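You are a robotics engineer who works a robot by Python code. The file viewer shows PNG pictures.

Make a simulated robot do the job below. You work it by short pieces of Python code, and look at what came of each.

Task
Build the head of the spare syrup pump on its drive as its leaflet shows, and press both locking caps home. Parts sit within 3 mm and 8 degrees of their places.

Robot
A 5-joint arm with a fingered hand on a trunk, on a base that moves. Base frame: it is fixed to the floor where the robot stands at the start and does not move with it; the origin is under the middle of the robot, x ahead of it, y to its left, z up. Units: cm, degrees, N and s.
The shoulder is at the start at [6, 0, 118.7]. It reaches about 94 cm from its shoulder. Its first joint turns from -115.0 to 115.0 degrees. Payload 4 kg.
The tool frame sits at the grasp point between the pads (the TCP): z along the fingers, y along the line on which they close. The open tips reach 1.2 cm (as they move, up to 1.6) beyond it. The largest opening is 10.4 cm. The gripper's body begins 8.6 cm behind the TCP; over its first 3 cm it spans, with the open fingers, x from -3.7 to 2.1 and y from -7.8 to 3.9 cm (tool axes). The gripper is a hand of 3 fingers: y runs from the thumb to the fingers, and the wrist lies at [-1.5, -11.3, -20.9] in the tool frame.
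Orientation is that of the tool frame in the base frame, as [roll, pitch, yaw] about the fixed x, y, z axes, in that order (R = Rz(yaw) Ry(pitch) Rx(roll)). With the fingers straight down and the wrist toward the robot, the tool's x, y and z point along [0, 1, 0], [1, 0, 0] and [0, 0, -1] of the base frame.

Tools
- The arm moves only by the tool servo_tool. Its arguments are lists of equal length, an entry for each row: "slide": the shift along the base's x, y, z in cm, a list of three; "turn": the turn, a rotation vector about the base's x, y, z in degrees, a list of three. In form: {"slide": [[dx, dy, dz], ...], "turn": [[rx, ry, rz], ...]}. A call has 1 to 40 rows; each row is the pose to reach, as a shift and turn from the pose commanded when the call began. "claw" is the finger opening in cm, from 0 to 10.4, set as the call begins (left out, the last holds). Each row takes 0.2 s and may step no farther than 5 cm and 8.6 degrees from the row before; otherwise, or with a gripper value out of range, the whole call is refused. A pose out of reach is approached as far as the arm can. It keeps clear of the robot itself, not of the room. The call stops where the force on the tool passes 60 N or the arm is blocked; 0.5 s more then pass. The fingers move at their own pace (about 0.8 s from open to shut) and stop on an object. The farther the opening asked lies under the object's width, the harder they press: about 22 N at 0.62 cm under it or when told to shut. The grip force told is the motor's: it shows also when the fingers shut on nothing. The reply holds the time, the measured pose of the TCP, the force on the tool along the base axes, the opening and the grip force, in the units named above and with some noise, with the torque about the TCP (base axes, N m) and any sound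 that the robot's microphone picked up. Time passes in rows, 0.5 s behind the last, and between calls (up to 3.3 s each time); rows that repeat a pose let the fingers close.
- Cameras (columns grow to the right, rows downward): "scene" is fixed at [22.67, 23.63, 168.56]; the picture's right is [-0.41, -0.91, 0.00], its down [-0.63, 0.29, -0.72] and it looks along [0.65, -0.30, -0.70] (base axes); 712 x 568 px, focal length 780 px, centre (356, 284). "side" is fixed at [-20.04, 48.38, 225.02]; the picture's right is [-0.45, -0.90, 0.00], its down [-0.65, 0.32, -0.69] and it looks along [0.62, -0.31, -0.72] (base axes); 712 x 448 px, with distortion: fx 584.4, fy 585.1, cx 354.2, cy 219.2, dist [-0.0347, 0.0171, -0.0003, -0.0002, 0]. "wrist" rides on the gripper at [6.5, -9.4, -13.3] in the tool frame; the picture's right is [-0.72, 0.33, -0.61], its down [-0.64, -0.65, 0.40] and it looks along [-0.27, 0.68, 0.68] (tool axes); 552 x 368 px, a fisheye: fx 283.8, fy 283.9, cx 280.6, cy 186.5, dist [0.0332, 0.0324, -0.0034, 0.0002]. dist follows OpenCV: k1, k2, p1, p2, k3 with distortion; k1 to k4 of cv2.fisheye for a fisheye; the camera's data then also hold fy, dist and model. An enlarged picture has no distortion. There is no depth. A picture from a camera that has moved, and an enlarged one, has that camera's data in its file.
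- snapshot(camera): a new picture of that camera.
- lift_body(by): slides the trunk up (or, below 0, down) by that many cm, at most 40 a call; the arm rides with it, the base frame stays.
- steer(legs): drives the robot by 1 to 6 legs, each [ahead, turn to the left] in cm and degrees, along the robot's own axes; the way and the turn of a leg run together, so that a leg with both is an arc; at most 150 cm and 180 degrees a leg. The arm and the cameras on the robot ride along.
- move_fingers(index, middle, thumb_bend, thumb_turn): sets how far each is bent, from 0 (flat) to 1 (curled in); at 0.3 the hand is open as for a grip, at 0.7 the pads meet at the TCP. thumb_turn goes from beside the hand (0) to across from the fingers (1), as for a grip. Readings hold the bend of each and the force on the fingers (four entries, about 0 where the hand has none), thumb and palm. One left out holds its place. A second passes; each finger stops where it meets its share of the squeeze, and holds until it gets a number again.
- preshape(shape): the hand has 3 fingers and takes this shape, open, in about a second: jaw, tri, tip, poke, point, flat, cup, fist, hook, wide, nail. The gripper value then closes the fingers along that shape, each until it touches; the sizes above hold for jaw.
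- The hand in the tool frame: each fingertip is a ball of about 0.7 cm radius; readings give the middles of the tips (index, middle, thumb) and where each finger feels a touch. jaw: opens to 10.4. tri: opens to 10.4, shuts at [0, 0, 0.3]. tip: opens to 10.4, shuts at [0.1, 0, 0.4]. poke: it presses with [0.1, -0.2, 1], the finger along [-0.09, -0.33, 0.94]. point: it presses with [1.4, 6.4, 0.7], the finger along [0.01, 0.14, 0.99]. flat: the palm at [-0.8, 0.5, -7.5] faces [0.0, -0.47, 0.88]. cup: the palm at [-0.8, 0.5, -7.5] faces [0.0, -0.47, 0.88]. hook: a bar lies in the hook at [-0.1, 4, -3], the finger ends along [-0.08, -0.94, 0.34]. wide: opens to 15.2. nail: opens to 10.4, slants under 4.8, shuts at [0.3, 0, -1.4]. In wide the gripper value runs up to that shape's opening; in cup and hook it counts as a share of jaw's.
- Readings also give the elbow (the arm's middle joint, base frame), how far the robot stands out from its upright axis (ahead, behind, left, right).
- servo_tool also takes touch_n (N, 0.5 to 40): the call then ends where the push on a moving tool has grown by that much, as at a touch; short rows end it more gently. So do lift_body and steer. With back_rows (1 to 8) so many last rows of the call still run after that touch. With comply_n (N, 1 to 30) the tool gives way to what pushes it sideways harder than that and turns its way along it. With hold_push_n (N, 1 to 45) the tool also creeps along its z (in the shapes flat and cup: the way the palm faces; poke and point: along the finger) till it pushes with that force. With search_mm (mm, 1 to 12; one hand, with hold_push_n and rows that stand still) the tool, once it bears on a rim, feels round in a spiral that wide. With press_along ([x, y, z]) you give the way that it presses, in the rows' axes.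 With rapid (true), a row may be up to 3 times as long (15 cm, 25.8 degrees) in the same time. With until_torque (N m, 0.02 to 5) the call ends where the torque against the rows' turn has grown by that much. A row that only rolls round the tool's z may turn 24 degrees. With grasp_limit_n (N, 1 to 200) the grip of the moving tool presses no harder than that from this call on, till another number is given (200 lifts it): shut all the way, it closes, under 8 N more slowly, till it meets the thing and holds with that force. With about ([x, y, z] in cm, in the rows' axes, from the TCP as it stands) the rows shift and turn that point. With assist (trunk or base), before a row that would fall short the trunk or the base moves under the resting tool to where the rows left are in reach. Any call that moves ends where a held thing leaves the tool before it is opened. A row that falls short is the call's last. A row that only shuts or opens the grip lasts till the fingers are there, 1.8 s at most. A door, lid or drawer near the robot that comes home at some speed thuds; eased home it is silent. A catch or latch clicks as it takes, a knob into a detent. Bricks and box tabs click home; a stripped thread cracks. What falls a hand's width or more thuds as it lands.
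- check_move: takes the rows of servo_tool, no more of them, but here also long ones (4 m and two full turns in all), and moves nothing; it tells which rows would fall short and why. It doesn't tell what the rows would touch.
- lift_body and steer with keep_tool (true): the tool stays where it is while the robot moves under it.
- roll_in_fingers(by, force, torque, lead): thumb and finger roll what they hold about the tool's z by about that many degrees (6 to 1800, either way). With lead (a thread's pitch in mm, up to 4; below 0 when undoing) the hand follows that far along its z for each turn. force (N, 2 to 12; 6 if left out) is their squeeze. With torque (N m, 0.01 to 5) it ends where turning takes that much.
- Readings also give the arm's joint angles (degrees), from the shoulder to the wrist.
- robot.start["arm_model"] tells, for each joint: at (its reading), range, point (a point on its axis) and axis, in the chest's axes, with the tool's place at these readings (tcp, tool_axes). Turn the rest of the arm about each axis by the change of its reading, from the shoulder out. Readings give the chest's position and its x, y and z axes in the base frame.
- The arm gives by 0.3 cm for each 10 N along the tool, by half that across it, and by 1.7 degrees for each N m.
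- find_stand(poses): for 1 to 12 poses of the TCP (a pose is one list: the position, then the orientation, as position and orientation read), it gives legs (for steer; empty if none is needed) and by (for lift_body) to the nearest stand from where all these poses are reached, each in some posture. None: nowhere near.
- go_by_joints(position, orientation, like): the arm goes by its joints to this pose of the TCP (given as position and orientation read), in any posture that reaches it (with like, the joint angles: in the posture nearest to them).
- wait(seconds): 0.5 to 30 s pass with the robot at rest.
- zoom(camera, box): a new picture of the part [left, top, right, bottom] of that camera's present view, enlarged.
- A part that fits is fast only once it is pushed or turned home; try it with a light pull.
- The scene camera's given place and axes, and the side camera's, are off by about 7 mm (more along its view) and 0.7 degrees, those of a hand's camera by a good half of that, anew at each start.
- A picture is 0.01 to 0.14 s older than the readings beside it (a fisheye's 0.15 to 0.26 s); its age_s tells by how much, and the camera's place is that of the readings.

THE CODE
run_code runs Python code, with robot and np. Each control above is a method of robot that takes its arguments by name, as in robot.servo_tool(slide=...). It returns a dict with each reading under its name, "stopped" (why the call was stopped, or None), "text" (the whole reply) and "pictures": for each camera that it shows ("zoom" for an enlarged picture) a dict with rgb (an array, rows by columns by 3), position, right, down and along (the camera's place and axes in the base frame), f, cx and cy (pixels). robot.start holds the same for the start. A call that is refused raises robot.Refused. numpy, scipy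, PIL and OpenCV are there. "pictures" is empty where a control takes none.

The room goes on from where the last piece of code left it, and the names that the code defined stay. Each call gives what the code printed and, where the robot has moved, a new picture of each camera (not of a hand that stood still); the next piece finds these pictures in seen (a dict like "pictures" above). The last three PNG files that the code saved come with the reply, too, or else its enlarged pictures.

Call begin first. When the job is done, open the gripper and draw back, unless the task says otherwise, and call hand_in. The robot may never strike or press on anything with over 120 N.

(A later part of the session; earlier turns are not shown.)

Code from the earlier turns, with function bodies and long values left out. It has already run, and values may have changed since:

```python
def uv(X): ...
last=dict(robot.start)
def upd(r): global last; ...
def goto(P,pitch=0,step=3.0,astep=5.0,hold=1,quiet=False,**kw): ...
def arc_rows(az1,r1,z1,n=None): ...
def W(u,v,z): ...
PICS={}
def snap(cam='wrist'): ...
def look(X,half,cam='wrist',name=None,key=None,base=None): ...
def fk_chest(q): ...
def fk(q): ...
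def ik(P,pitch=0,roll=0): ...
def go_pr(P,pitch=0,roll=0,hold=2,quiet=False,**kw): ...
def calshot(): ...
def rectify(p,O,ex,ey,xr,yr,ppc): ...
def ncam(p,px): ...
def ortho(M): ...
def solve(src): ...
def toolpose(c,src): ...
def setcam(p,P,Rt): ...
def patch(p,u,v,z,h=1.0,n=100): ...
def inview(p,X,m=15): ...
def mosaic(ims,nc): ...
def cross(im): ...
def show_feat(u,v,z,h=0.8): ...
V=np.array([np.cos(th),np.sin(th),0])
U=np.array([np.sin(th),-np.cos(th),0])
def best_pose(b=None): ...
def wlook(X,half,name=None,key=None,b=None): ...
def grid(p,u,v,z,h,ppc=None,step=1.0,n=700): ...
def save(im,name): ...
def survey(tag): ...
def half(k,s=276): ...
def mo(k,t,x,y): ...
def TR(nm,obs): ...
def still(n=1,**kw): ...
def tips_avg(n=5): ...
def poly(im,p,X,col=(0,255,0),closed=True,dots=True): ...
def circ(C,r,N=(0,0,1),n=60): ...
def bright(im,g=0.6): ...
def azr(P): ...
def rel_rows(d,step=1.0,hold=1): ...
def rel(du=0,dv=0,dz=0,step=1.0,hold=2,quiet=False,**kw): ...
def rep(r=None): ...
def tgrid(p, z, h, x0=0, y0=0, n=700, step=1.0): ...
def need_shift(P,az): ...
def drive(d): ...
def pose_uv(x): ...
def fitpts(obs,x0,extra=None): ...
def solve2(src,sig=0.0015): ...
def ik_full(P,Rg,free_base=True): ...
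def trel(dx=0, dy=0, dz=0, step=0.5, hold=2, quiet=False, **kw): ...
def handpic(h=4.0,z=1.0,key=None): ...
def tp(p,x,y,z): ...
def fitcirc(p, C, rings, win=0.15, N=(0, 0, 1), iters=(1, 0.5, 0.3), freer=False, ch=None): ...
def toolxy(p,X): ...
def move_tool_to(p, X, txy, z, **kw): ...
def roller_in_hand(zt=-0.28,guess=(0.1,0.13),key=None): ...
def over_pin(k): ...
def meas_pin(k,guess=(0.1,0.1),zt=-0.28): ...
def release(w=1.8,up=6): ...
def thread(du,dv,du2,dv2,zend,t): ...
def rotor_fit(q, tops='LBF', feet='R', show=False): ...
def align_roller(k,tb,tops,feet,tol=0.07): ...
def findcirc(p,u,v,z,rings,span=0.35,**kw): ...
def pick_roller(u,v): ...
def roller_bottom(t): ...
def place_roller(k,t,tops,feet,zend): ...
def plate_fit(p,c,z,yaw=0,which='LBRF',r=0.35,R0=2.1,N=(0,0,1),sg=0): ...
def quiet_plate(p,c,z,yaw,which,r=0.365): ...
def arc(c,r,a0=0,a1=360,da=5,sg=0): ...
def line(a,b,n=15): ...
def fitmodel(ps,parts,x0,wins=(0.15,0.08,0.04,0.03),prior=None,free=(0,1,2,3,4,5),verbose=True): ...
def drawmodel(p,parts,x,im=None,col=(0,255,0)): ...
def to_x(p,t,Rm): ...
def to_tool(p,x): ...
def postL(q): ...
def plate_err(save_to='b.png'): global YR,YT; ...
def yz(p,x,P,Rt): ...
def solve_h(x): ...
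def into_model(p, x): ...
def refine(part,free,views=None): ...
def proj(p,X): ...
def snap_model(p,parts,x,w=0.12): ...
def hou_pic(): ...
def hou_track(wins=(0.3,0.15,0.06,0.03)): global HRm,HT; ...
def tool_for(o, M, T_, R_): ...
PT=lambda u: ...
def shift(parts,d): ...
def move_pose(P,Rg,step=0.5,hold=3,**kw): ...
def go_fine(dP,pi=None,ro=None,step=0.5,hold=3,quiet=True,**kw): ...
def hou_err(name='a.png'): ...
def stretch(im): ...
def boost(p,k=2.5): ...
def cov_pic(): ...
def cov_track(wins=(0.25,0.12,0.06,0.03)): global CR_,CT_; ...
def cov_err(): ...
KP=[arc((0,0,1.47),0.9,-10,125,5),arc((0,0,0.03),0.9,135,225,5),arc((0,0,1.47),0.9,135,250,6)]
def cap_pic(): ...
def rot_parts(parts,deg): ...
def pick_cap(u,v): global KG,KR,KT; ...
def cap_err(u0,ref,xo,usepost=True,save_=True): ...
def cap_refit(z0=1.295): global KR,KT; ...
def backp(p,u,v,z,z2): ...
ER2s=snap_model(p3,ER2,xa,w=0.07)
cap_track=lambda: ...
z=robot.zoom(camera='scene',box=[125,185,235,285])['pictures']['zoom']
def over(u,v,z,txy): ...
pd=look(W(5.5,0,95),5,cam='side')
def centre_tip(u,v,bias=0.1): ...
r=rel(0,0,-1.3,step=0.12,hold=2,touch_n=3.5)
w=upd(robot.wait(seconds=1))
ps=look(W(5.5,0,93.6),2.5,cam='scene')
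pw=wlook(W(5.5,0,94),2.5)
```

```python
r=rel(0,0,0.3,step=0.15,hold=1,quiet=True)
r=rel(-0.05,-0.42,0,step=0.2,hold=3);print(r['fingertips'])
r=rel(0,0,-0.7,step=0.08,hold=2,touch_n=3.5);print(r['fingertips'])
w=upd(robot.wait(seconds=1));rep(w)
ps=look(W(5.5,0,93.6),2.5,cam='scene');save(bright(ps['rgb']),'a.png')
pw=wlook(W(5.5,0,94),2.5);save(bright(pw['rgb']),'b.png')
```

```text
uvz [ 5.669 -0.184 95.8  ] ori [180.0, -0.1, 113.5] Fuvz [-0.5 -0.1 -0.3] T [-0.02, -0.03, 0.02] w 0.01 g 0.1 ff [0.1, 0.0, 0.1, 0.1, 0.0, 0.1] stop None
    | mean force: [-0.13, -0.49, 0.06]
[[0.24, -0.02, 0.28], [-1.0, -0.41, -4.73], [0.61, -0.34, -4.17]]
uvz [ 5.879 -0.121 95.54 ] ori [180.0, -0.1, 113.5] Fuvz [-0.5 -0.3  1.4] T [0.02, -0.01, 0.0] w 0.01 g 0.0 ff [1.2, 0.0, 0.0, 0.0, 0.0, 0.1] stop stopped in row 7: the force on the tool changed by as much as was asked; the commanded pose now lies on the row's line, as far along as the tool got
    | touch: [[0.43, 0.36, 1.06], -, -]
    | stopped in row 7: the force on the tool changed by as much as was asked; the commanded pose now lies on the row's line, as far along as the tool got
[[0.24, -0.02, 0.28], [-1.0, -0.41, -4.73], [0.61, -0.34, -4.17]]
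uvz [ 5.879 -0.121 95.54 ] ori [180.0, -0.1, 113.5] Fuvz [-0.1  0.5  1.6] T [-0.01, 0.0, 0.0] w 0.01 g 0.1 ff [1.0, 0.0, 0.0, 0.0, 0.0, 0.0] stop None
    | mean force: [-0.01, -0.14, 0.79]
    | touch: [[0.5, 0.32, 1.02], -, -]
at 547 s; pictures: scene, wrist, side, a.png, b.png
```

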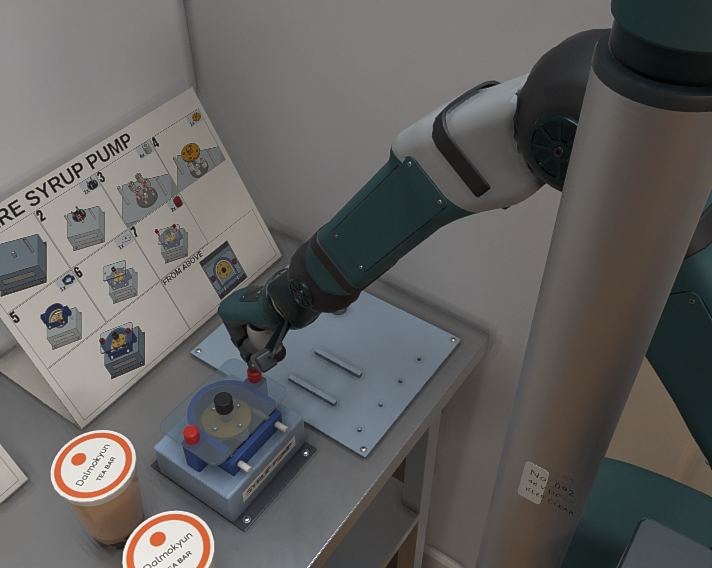

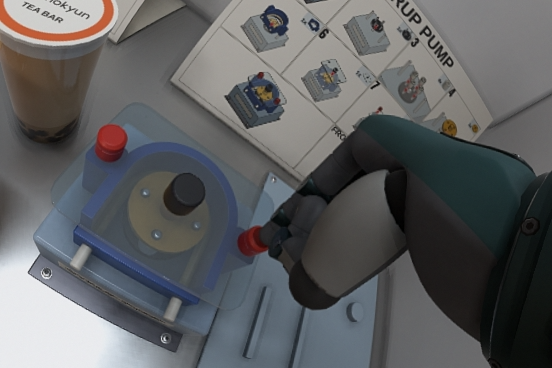

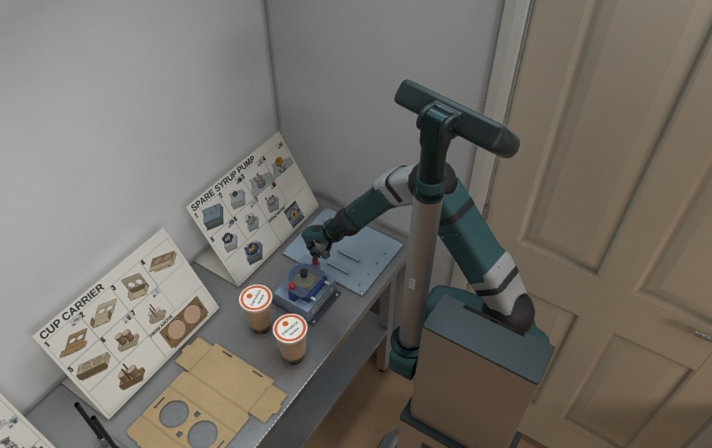

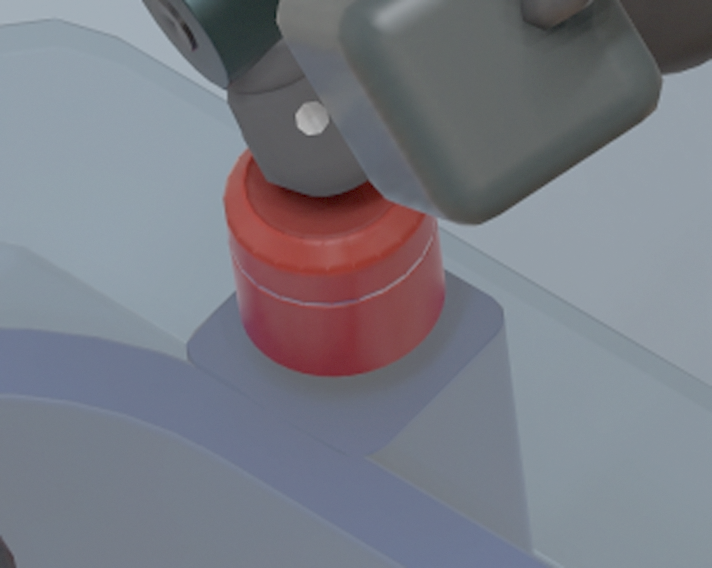

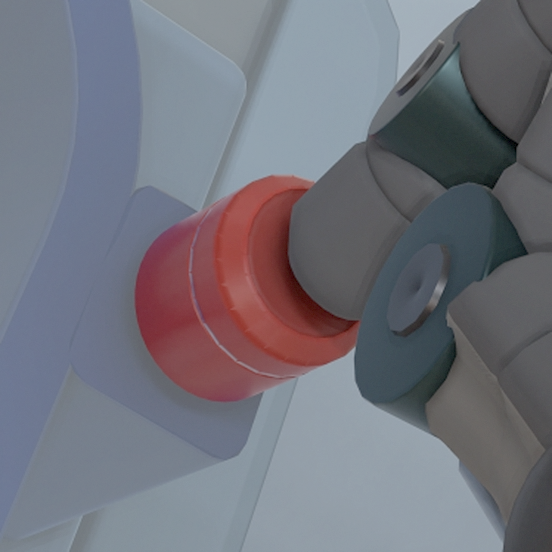

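```python
def press_steps(Fmax,dz=0.15,nmax=10):
    for i in range(nmax):
        r=rel(0,0,-dz,step=0.08,hold=3,quiet=True)
        F=np.array(r.get('mean force',r['contact_force']),float)
        extra=[l for l in r['text'].split('\n') if any(k in l.lower() for k in ('click','sound','heard','snap','crack','thud'))]
        print(i,uv(np.array(r['position'])),'F',np.array([F@U,F@V,F[2]]).round(1),'tip',r['fingertips'][0],'ff',r['finger forces'][0],r.get('touch'),r['stopped'],extra)
        t=r['fingertips'][0]
        if extra or F[2]>Fmax or r['stopped'] or abs(t[1])>0.6 or abs(t[0]-0.2)>0.6: break
    return r
r=press_steps(18)
print(r['text'])
ps=look(W(5.5,0,93.6),2.5,cam='scene');save(bright(ps['rgb']),'a.png')
pw=wlook(W(5.5,0,94),2.5);save(bright(pw['rgb']),'b.png')
```

```text
0 [ 5.84  -0.029 95.49 ] F [0.4 0.  1.8] tip [0.33, -0.15, 0.18] ff 0.9 [[0.45, 0.17, 1.0], None, None] None []
1 [ 5.816 -0.05  95.5  ] F [ 0.1 -1.3  3. ] tip [0.27, -0.1, 0.2] ff 3.5 [[0.47, 0.28, 1.02], None, None] None []
2 [ 5.725 -0.009 95.51 ] F [-0.6 -2.3  7.5] tip [0.29, 0.08, 0.27] ff 8.7 [[0.48, 0.38, 1.11], None, None] None []
3 [ 5.736  0.031 95.5  ] F [-0.1 -3.3 11.1] tip [0.13, -0.04, 0.32] ff 10.9 [[0.53, 0.44, 1.12], None, None] None []
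4 [ 5.726  0.014 95.5  ] F [ 1.1 -2.7 14.7] tip [0.13, -0.04, 0.32] ff 14.8 [[0.51, 0.42, 1.08], None, None] None []
5 [ 5.736 -0.05  95.53 ] F [ 1.7 -2.3 18.6] tip [0.13, -0.04, 0.32] ff 18.0 [[0.48, 0.26, 1.03], None, None] None []
time: 554.2
position: [83.18, 9.48, 95.53]
orientation: [179.4, -0.1, 113.5]
contact_force: [-2.0, -0.9, 16.9]
mean force: [-1.13, -2.58, 18.59]
ft_torque: [0.06, -0.01, 0.05]
gripper_width: 0.01
grasp_force: 0.1
shape: poke
bend: [0.71, 0.93, 1.0, 1.0]
finger forces: [18.0, 0.0, 0.0, 0.1, 0.0, 0.0]
fingertips: [[0.13, -0.04, 0.32], [-1.0, -0.41, -4.73], [0.63, -0.29, -4.07]]
touch: [[0.48, 0.26, 1.03], -, -]
joint angles: [-82.5, 36.5, 0.0, 109.8, 0.0, -3.8, 0.3]
elbow: [52.62, -5.89, 143.87]
joints allow a turn about the tool's z of: [0.0, 0.0]
trunk travel left (down, up): [-70.0, 29.0]
robot x, y, heading: [27.73, -9.55, -58.7]
stands out: [28.6, 28.6, 61.3, 32.6]
chest position: [27.92, -9.97, 118.8]
chest axes: [[0.519, -0.8548, 0.0001], [0.8548, 0.519, 0.0014], [-0.0013, -0.0006, 1.0]]
at 554 s; pictures: scene, wrist, side, a.png, b.png
```

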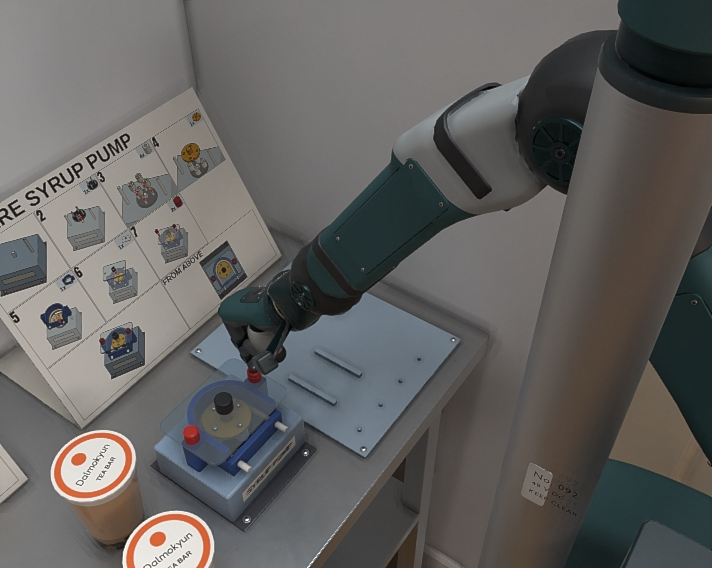

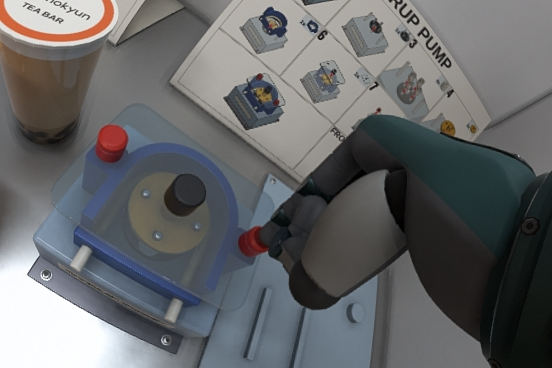

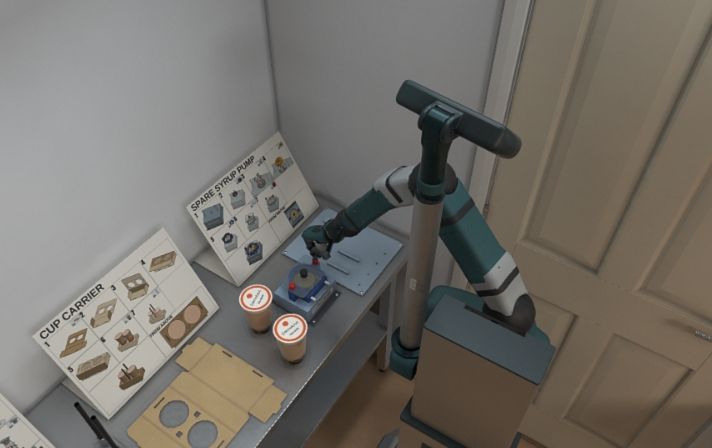

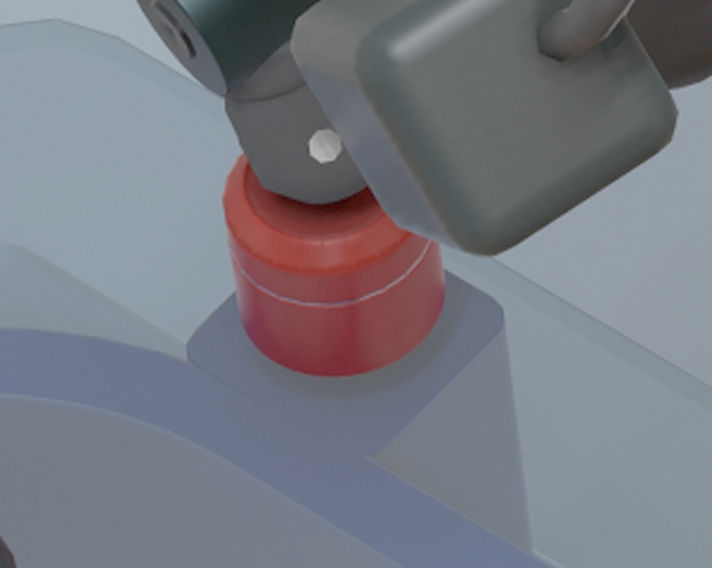

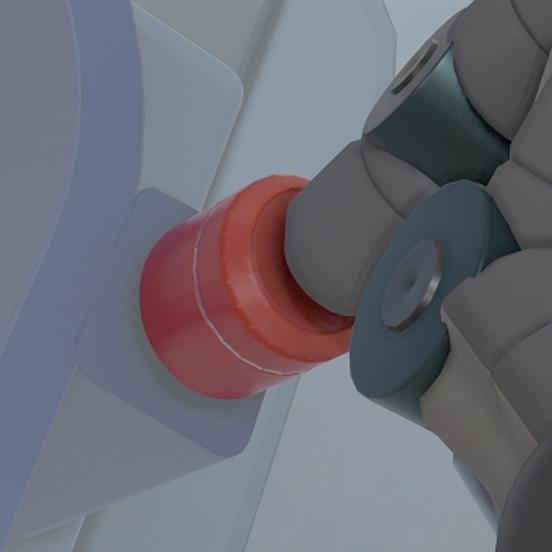

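```python
r=press_steps(28,nmax=4)
ps=look(W(5.5,0,93.6),2.5,cam='scene');i0=bright(ps['rgb'])
r=rel(0,0,2.5,step=0.4,hold=2)
ps=look(W(5.5,0,93.6),2.5,cam='scene',key='capR_scene1');
save(np.hstack([bright(PICS['capR_scene0']['rgb']),i0,bright(ps['rgb'])]),'a.png')
```

```text
0 [ 5.715  0.274 95.51 ] F [ 2.8  0.3 20.8] tip [0.29, -0.1, 0.24] ff 19.8 [[0.46, -0.03, 0.93], None, None] None []
1 [ 5.763  0.397 95.36 ] F [ 2.8  4.6 22.2] tip [0.3, -0.34, 0.06] ff 20.9 [[0.61, -0.18, 0.93], None, None] None []
2 [ 5.713 -0.129 94.56 ] F [ 1.4  5.  14.4] tip [0.36, -1.23, -0.27] ff 5.9 [[0.36, -0.75, 0.05], None, None] None []
uvz [ 5.764 -0.02  96.7  ] ori [180.0, -0.1, 113.5] Fuvz [-0.9 -0.9 -0.5] T [-0.01, 0.0, 0.01] w 0.01 g 0.0 ff [0.0, 0.0, 0.0, 0.1, 0.1, 0.1] stop None
    | mean force: [0.01, -0.15, 0.31]
at 561 s; pictures: scene, wrist, side
```

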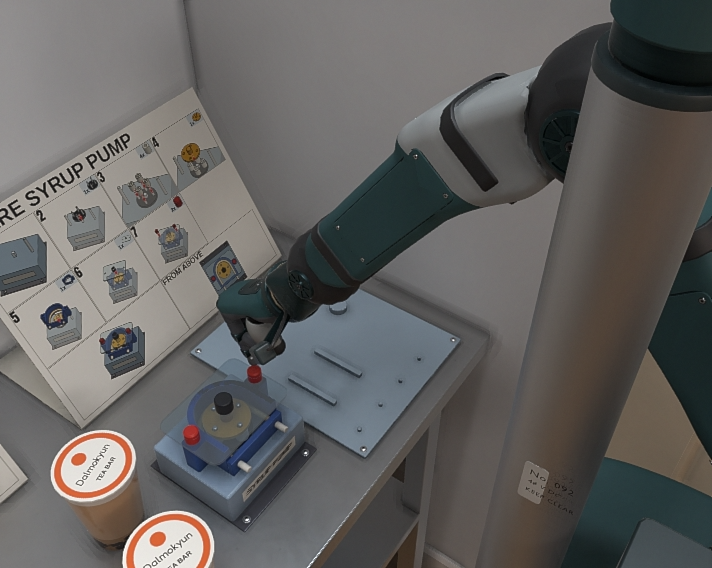

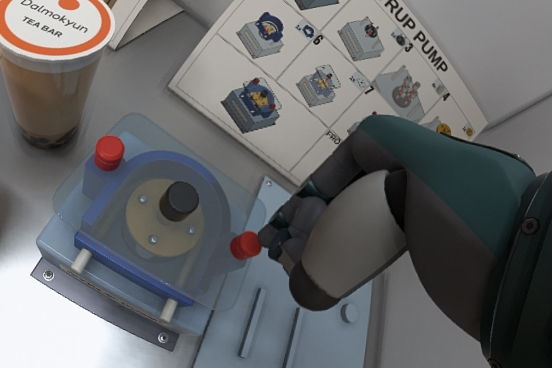

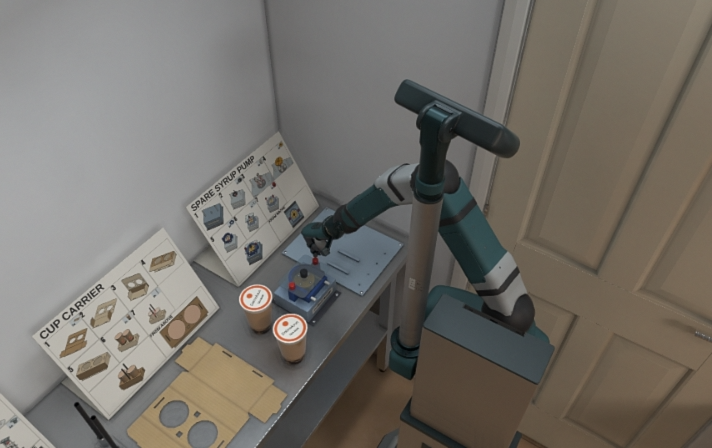

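```python
def crop(im): return im[60:470,140:560]
save(np.hstack([crop(bright(PICS['capR_scene0']['rgb'])),crop(i0),crop(bright(ps['rgb']))]),'a.png')
pw=wlook(W(5.3,0,93.4),3.0)
xr=fitmodel(pw,ER2s,[0]*6,wins=(0.15,0.08,0.04,0.03),free=(0,1))
az=azr(W(5.5,0,0))
x0=[5.5+xr[0],xr[1],92.7,0,0,-az]
xk=fitmodel(pw,KP,x0,wins=(0.2,0.1,0.05,0.03),free=(0,1)); print('rel. to post (if bottom at 92.7):',xk[:2]-np.array(x0[:2]))
im=drawmodel(pw,ER2s,xr);im=drawmodel(pw,KP,xk,im=im)
save(im,'b.png')
print(last['fingertips'],last['bend'])
```

```text
fit [0.094 0.004 0.    0.    0.    0.   ] inliers 69 of 82
fit [ 5.63   0.005 92.7    0.     0.    -6.027] inliers 54 of 65
rel. to post (if bottom at 92.7): [0.037 0.   ]
[[0.27, -0.33, 0.22], [-1.0, -0.41, -4.73], [0.59, -0.31, -4.12]] [0.72, 0.93, 1.0, 1.0]
at 561 s; pictures: a.png, b.png
```

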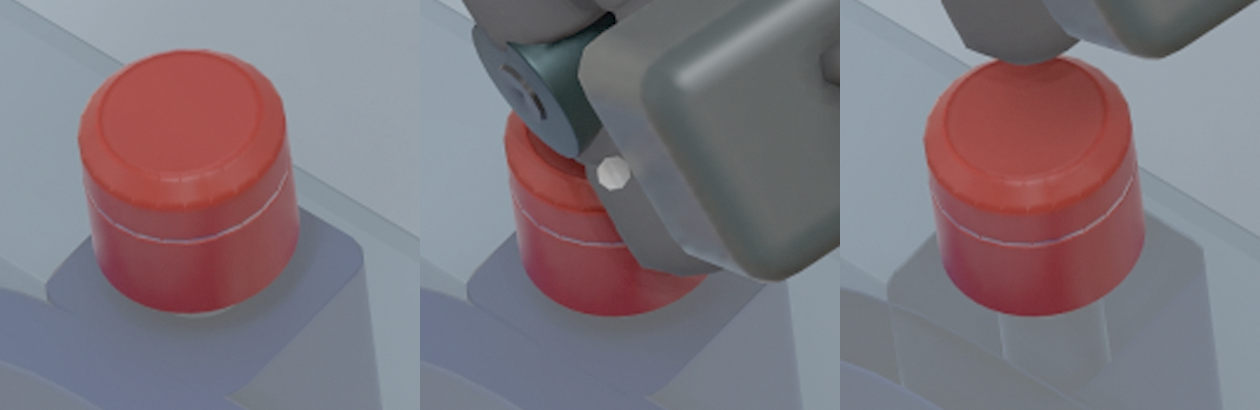

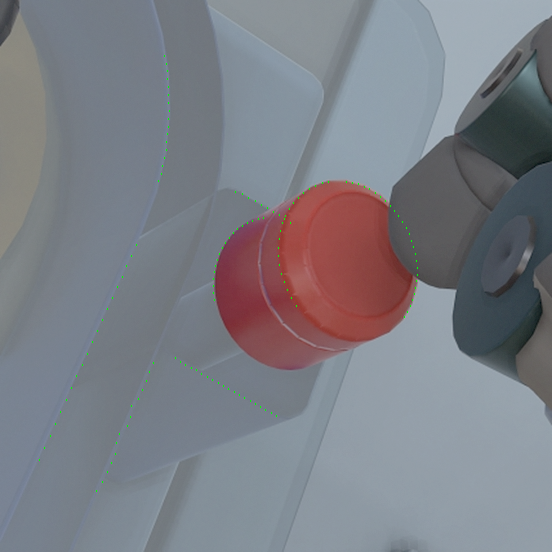

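```python
r=rel(0,0,5,step=1.5,hold=2)
ps=look(W(0,0,91.5),9,cam='scene');save(bright(ps['rgb']),'a.png')
pw=wlook(W(0,0,91.5),8);save(bright(pw['rgb']),'b.png')
ps=look(W(5.5,0,92.6),3.0,cam='scene');save(bright(ps['rgb']),'c.png')
```

```text
uvz [  5.81  -0.22 101.8 ] ori [180.0, -0.1, 113.5] Fuvz [ 0.1  0.8 -0.1] T [0.0, 0.01, 0.03] w 0.01 g 0.1 ff [0.1, 0.1, 0.1, 0.0, 0.1, 0.0] stop None
    | mean force: [0.14, -0.26, 0.13]
at 562 s; pictures: scene, wrist, side, a.png, b.png, c.png
```

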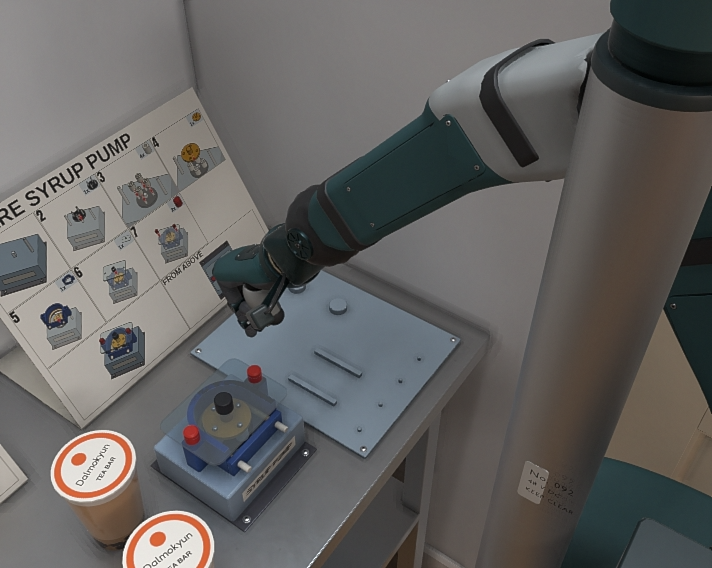

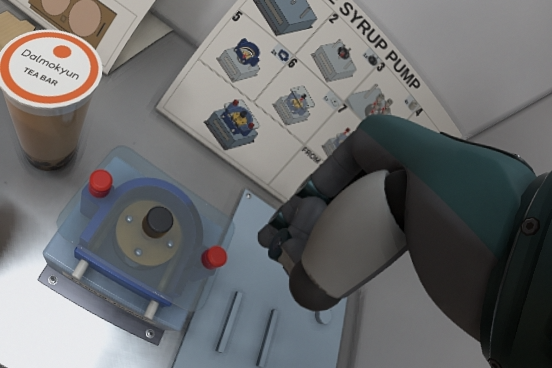

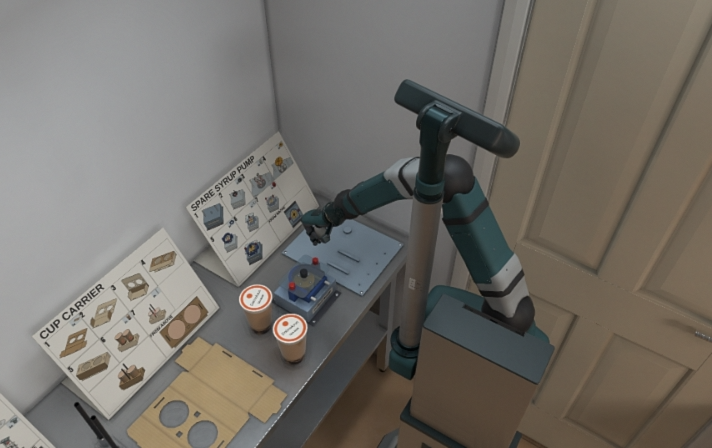

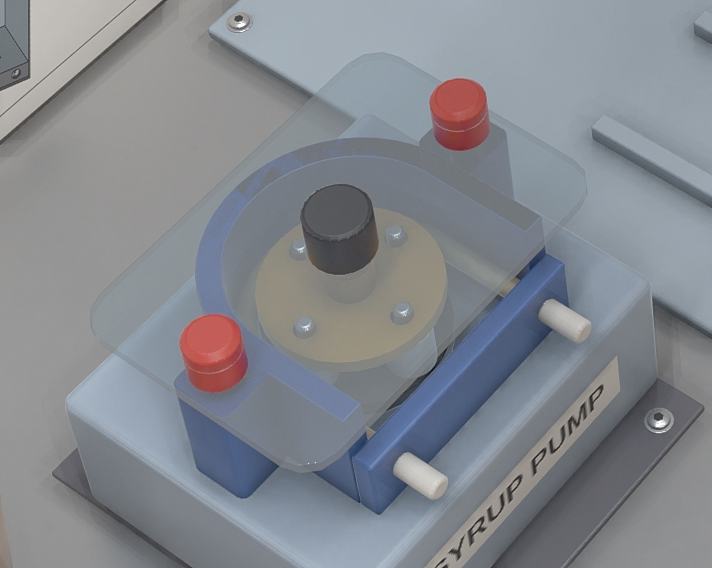

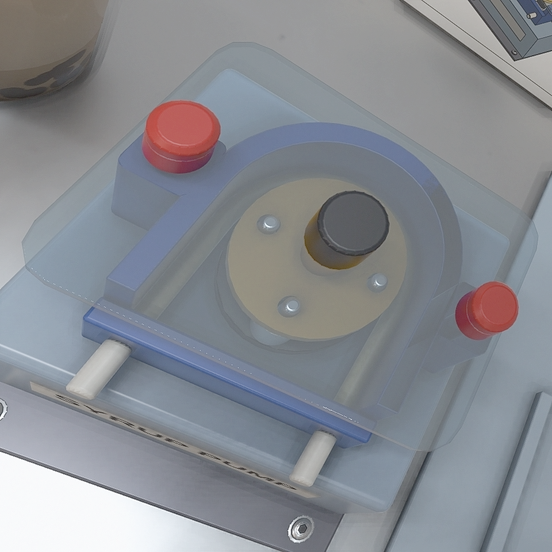

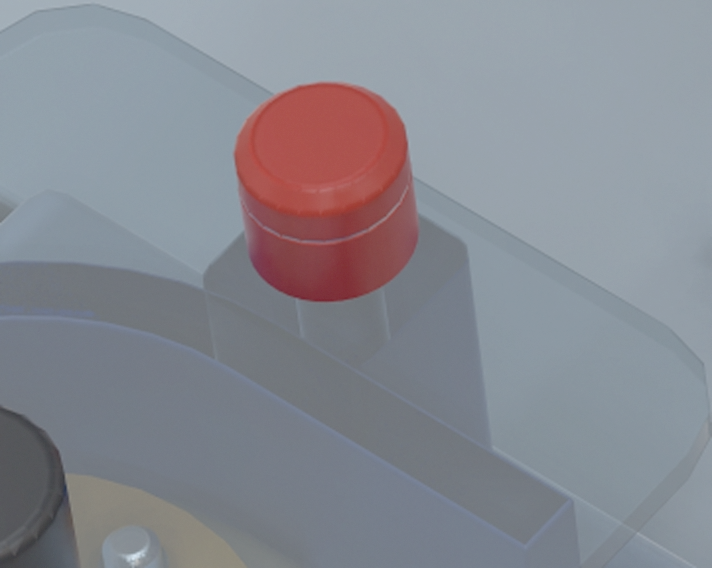

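```python
r=over(-5.5,0.03,96.3,(0.35,0.1));print(r['fingertips'],r['bend'])
for i in range(3):
    P,Rt=best_pose();d=W(-5.5,0.03,0)-Rt[:,0]*0.33-Rt[:,1]*0.08-P;e=np.array([d@U,d@V]);print(e)
    if np.abs(e).max()<0.1: break
    rel(0.8*e[0],0.8*e[1],0,hold=3,quiet=True)
r=rel(0,0,-1.2,step=0.1,hold=2,touch_n=3.5);print(r['fingertips'])
w=upd(robot.wait(seconds=1));rep(w)
ps=look(W(-5.5,0,93.6),2.5,cam='scene');save(bright(ps['rgb']),'a.png')
pw=wlook(W(-5.5,0,94),2.5);save(bright(pw['rgb']),'b.png')
```

```text
uvz [-5.038 -0.092 96.35 ] ori [-179.6, 0.1, 125.0] Fuvz [ 0.7 -0.3  0.3] T [-0.01, -0.03, -0.02] w 0.01 g 0.0 ff [0.0, 0.0, 0.0, 0.0, 0.0, 0.0] stop None
    | mean force: [-0.08, 0.51, -0.05]
[[0.27, -0.33, 0.22], [-1.0, -0.41, -4.73], [0.59, -0.31, -4.12]] [0.72, 0.93, 1.0, 1.0]
[-0.041  0.084]
uvz [-5.248 -0.075 95.43 ] ori [-179.7, 0.1, 125.0] Fuvz [ 0.1 -0.8  3.2] T [0.0, 0.0, 0.01] w 0.01 g 0.1 ff [3.1, 0.1, 0.1, 0.0, 0.0, 0.0] stop stopped in row 13: the force on the tool changed by as much as was asked; the commanded pose now lies on the row's line, as far along as the tool got
    | touch: [[0.56, 0.06, 0.97], -, -]
    | stopped in row 13: the force on the tool changed by as much as was asked; the commanded pose now lies on the row's line, as far along as the tool got
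[[0.34, -0.22, 0.21], [-1.0, -0.41, -4.73], [0.61, -0.35, -4.03]]
uvz [-5.26  -0.056 95.45 ] ori [-179.7, 0.1, 125.0] Fuvz [ 0.2 -0.3  3.1] T [0.01, -0.02, -0.03] w 0.01 g 0.0 ff [3.0, 0.0, 0.1, 0.1, 0.0, 0.0] stop None
    | mean force: [-0.99, -0.84, 3.84]
    | touch: [[0.51, 0.62, 1.02], -, -]
at 570 s; pictures: scene, wrist, side, a.png, b.png
```

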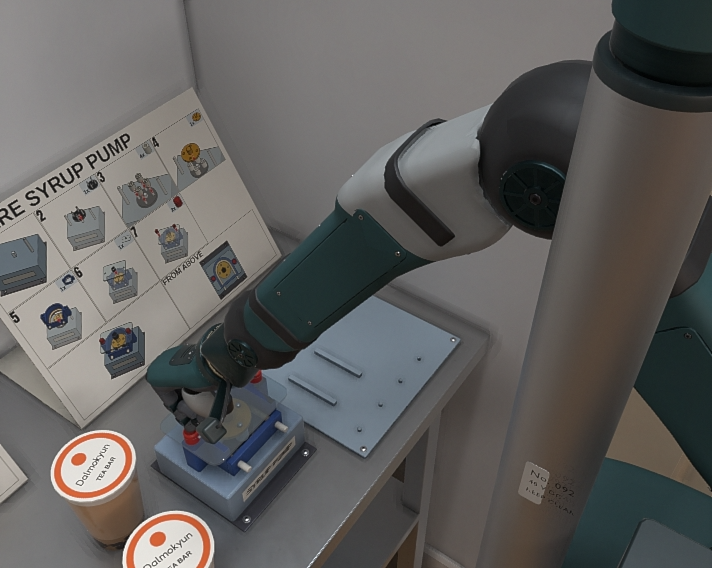

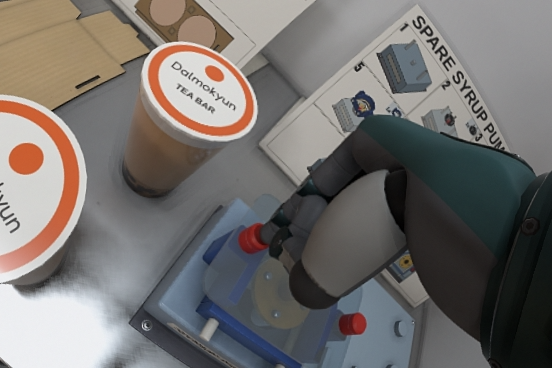

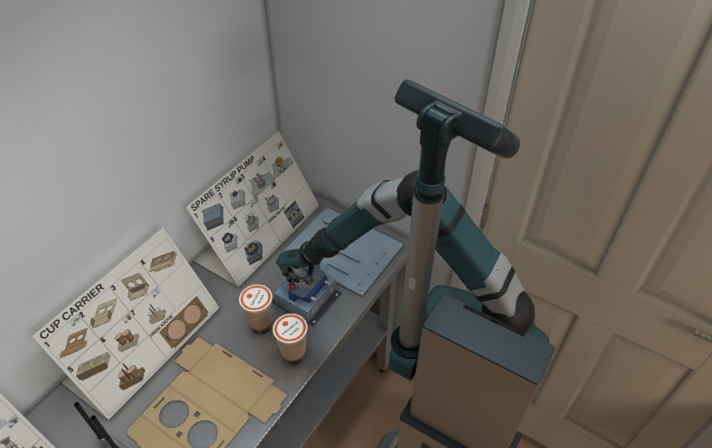

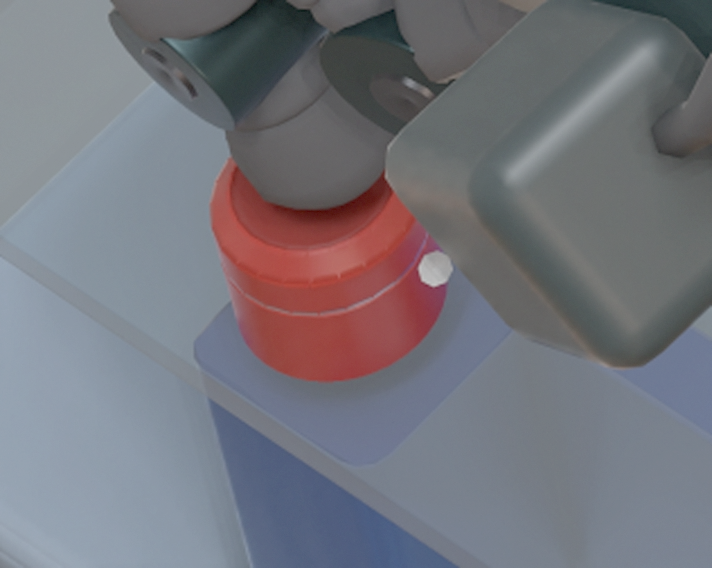

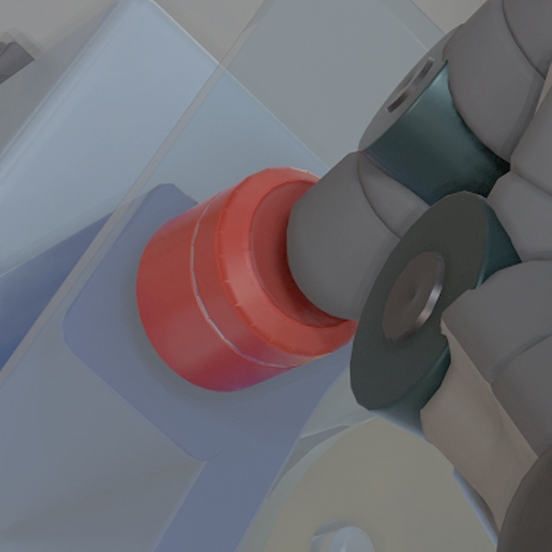

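```python
r=press_steps(16.5,dz=0.14,nmax=7)
print(r['text'])
ps=look(W(-5.5,0,93.6),2.5,cam='scene');i0=bright(ps['rgb'])
r=rel(0,0,3.0,step=0.4,hold=2)
ps=look(W(-5.5,0,93.6),2.5,cam='scene',key='capL_scene1');
save(np.hstack([crop(bright(PICS['capL_scene0']['rgb'])),crop(i0),crop(bright(ps['rgb']))]),'a.png')
```

```text
0 [-5.242 -0.044 95.39 ] F [ 0.5 -0.4  4.6] tip [0.27, 0.2, 0.31] ff 4.8 [[0.43, 0.62, 0.94], None, None] None []
1 [-5.248 -0.075 95.4  ] F [-0.5  0.5  6.9] tip [0.24, 0.28, 0.41] ff 7.2 [[0.38, 0.54, 0.97], None, None] None []
2 [-5.159 -0.161 95.41 ] F [ 0.4 -1.   8.9] tip [0.24, 0.28, 0.41] ff 9.2 [[0.39, 0.77, 0.97], None, None] None ['heard: snap']
time: 573.2
position: [77.62, 18.85, 95.41]
orientation: [180.0, 0.1, 124.9]
contact_force: [-0.9, -0.6, 8.9]
mean force: [-0.72, -0.83, 8.92]
ft_torque: [0.08, -0.04, -0.03]
gripper_width: 0.01
grasp_force: 0.1
shape: poke
bend: [0.7, 0.93, 1.0, 1.0]
finger forces: [9.2, 0.0, 0.0, 0.1, 0.0, 0.0]
fingertips: [[0.24, 0.28, 0.41], [-1.0, -0.41, -4.73], [0.61, -0.35, -4.03]]
touch: [[0.39, 0.77, 0.97], -, -]
joint angles: [-93.4, 36.6, 0.0, 109.4, 0.0, -3.0, -0.3]
elbow: [50.39, -1.73, 143.61]
joints allow a turn about the tool's z of: [0.0, 0.0]
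trunk travel left (down, up): [-70.0, 29.0]
robot x, y, heading: [27.73, -9.55, -58.7]
stands out: [28.6, 28.6, 61.6, 32.6]
chest position: [28.06, -10.0, 118.65]
chest axes: [[0.519, -0.8547, 0.0], [0.8547, 0.519, 0.0006], [-0.0005, -0.0003, 1.0]]
heard: snap
uvz [-5.159  0.059 98.08 ] ori [-179.7, 0.2, 125.0] Fuvz [0.  0.2 0.2] T [0.0, -0.01, -0.02] w 0.01 g 0.0 ff [0.0, 0.0, 0.0, 0.0, 0.1, 0.1] stop None
    | mean force: [0.18, 0.14, -0.13]
at 575 s; pictures: scene, wrist, side, a.png
```

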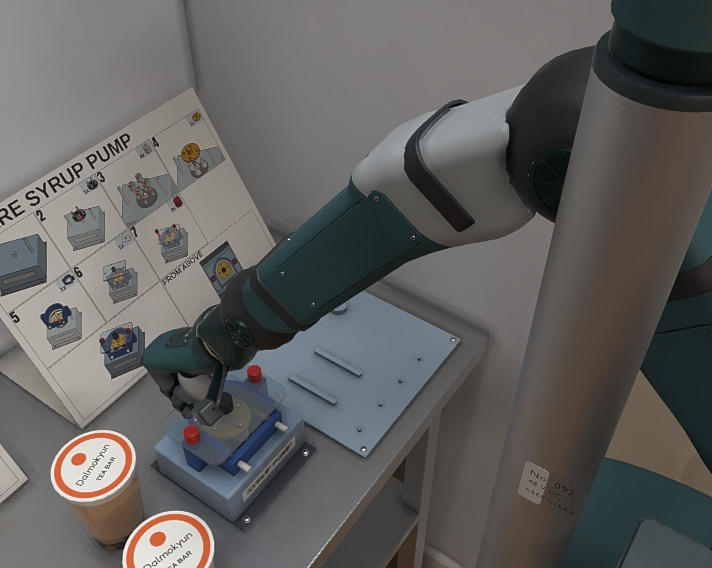

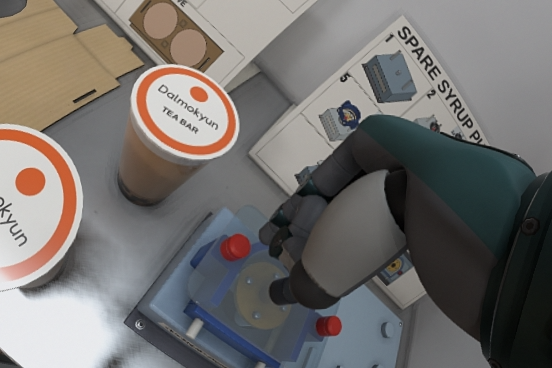

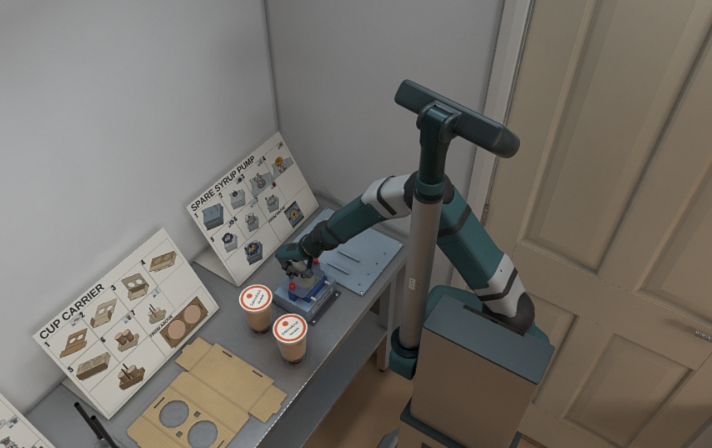

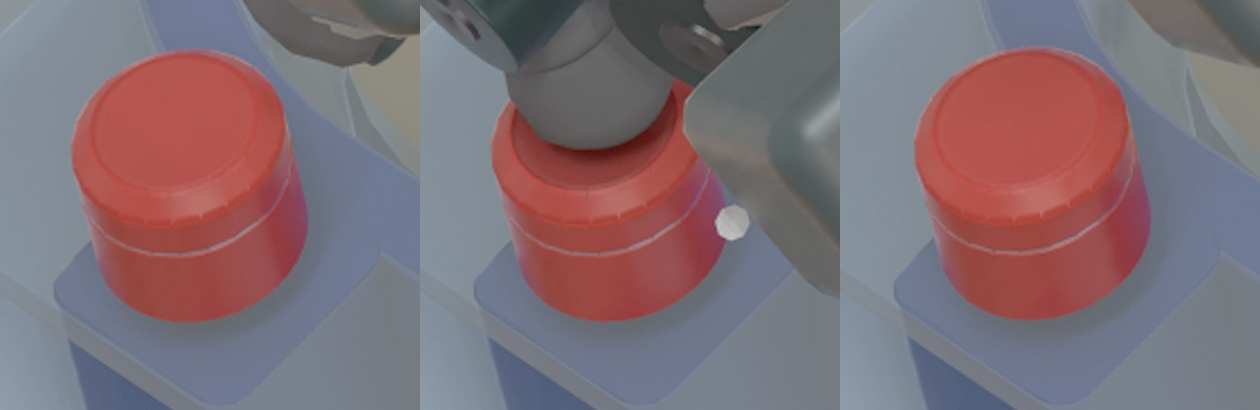

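```python
HEARD=[]
_upd0=upd
def upd(r):
    for l in r.get('text','').split('\n'):
        if l.startswith('heard'): HEARD.append((r.get('time'),l));print('   >>>',r.get('time'),l)
    return _upd0(r)
r=rel(0,0,4,step=1.5,hold=1,quiet=True)
r=go_pr(W(5.5,0,102),hold=1,quiet=True)
r=upd(robot.preshape(shape='tip'));r=still(5,claw=2.8);rep()
def grab_cap(u0,ref):
    global KG,KT,KR
    go_pr(W(u0,0,98.5),hold=3,quiet=True)
    az=azr(W(u0,0,0));p=wlook(W(u0,0,93.5),1.8);x=fitmodel(p,KP,[u0,0,92.7,0,0,-az],wins=(0.3,0.15,0.06,0.03),free=(0,1))
    move_tool_to(p,W(*x[:3]),(0,0.03),96.2,step=1,hold=0,quiet=True);r=rel(0,0,-1.95,step=0.3,touch_n=3.5,quiet=True);assert not r['stopped'],r['stopped']
    for i in range(4):
        p=cap_pic();x=fitmodel(p,KP,x,wins=(0.25,0.12,0.06,0.03),free=(0,1));t=toolxy(p,W(*x[:3]));print(t)
        if (abs(t[0])<0.09 and abs(t[1]-0.03)<0.12 and abs(t[2]-1.55)<0.15) or i==3: break
        d=W(*x[:3])-p['Rt']@np.array([0,0.03,1.55])-p['P'];rel(0.8*d@U,0.8*d@V,0.8*d[2],hold=3,quiet=True)
    KG=snap_model(p,KP,x,w=0.07);KT,KR=to_tool(p,x)
    return drawmodel(p,KG,x)
i0=grab_cap(5.5,ER2s);save(i0,'a.png');rep()
```

```text
uvz [  5.206  -0.066 101.88 ] ori [-179.7, 0.1, 114.3] Fuvz [ 0.4 -0.  -0.2] T [-0.02, 0.0, 0.01] w 3.07 g 0.1 ff [0.0, 0.0, 0.0, 0.1, 0.0, 0.0] stop None
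    | mean force: [-0.08, -0.03, 0.31]
fit [ 5.643 -0.031 92.7    0.     0.    -6.033] inliers 59 of 65
fit [ 5.625 -0.01  92.7    0.     0.    -6.033] inliers 59 of 65
[0.065 0.058 1.417]
   part 27 27 0.0;   part 18 17 0.007;   part 20 14 -0.003;
uvz [ 5.686 -0.056 94.05 ] ori [179.9, -0.1, 113.7] Fuvz [ 0.8 -0.1  0.2] T [-0.01, 0.0, 0.0] w 3.07 g 0.0 ff [0.0, 0.0, 0.0, 0.1, 0.0, 0.1] stop None
    | 6.95 times; it has an f, cx and cy of its own
at 585 s; pictures: scene, wrist, side, a.png
```

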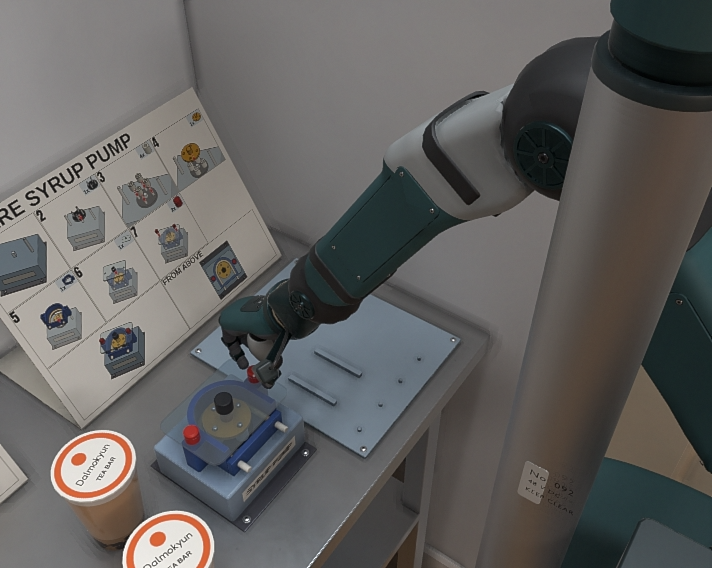

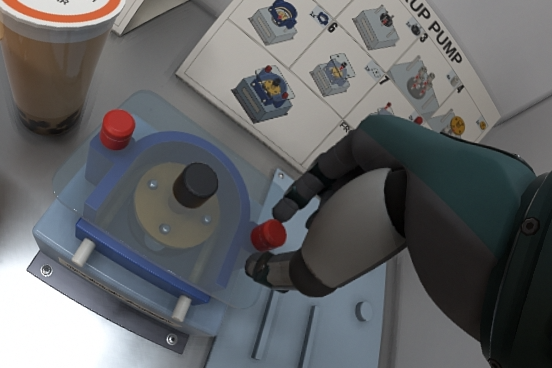

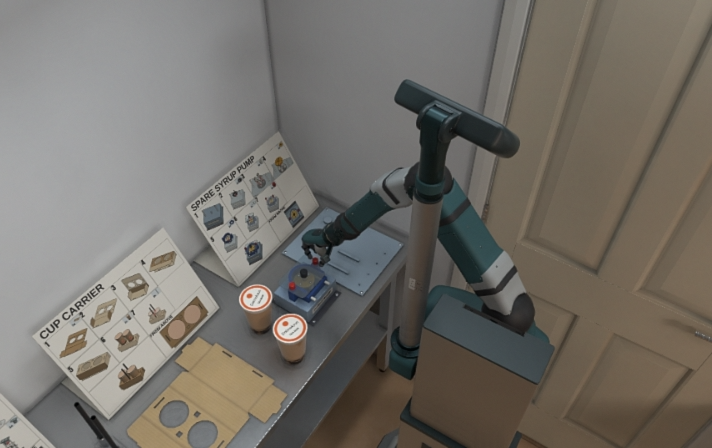

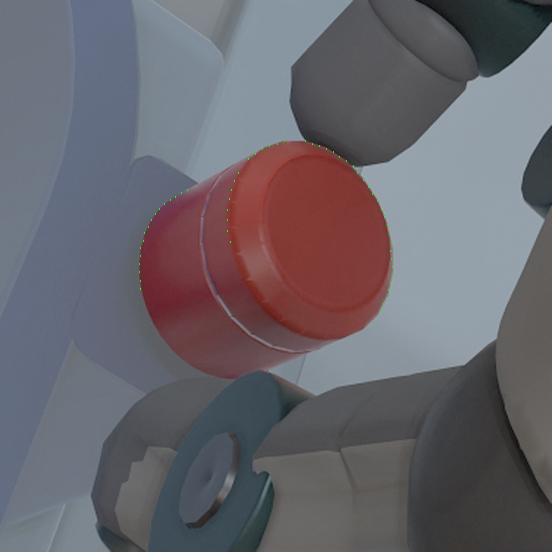

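```python
def pull_test(u0):
    ps0=look(W(u0,0,93.6),2.5,cam='scene')
    r=still(7,claw=0,grasp_limit_n=5);rep()
    for i in range(5):
        r=rel(0,0,0.09,step=0.05,hold=4,quiet=True)
        F=np.array(r['mean force'],float);print(i,uv(np.array(r['position'])),'F',np.array([F@U,F@V,F[2]]).round(1),r['finger forces'],r.get('touch'))
        if F[2]<-2.3: break
    ps=look(W(u0,0,93.6),2.5,cam='scene')
    save(np.hstack([crop(bright(ps0['rgb'])),crop(bright(ps['rgb']))]),'a.png')
    save(bright(cap_pic()['rgb']),'b.png')
pull_test(5.5)
```

```text
uvz [ 5.692 -0.025 94.03 ] ori [179.9, -0.1, 113.7] Fuvz [-0.5  1.1 -0.3] T [0.01, -0.01, -0.01] w 1.7 g 5.3 ff [4.2, 0.0, 0.0, 0.0, 3.2, 0.0] stop None
    | mean force: [0.6, 0.18, -0.1]
    | touch: [[-0.06, 0.92, 0.22], -, [0.1, -0.88, 0.23]]
0 [ 5.657 -0.085 94.12 ] F [-0.7  1.7 -1.7] [4.2, 0.0, 0.1, 0.1, 2.8, 0.1] [[0.17, 0.89, 0.37], None, [0.14, -0.81, 0.21]]
1 [ 5.779  0.006 94.29 ] F [-0.9  1.4 -2.3] [3.9, 0.0, 0.1, 0.0, 2.7, 0.0] [[0.02, 0.9, 0.39], None, [0.07, -0.72, 0.21]]
2 [ 5.748 -0.068 94.3  ] F [-0.   1.3 -1.6] [4.2, 0.0, 0.0, 0.0, 3.2, 0.0] [[0.04, 0.9, 0.41], None, [0.09, -0.81, 0.25]]
3 [ 5.728 -0.022 94.47 ] F [ 0.2  0.1 -3.1] [3.4, 0.1, 0.1, 0.0, 3.2, 0.0] [[0.11, 0.89, 0.29], None, [0.12, -0.86, 0.29]]
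at 593 s; pictures: scene, wrist, side, a.png, b.png
```

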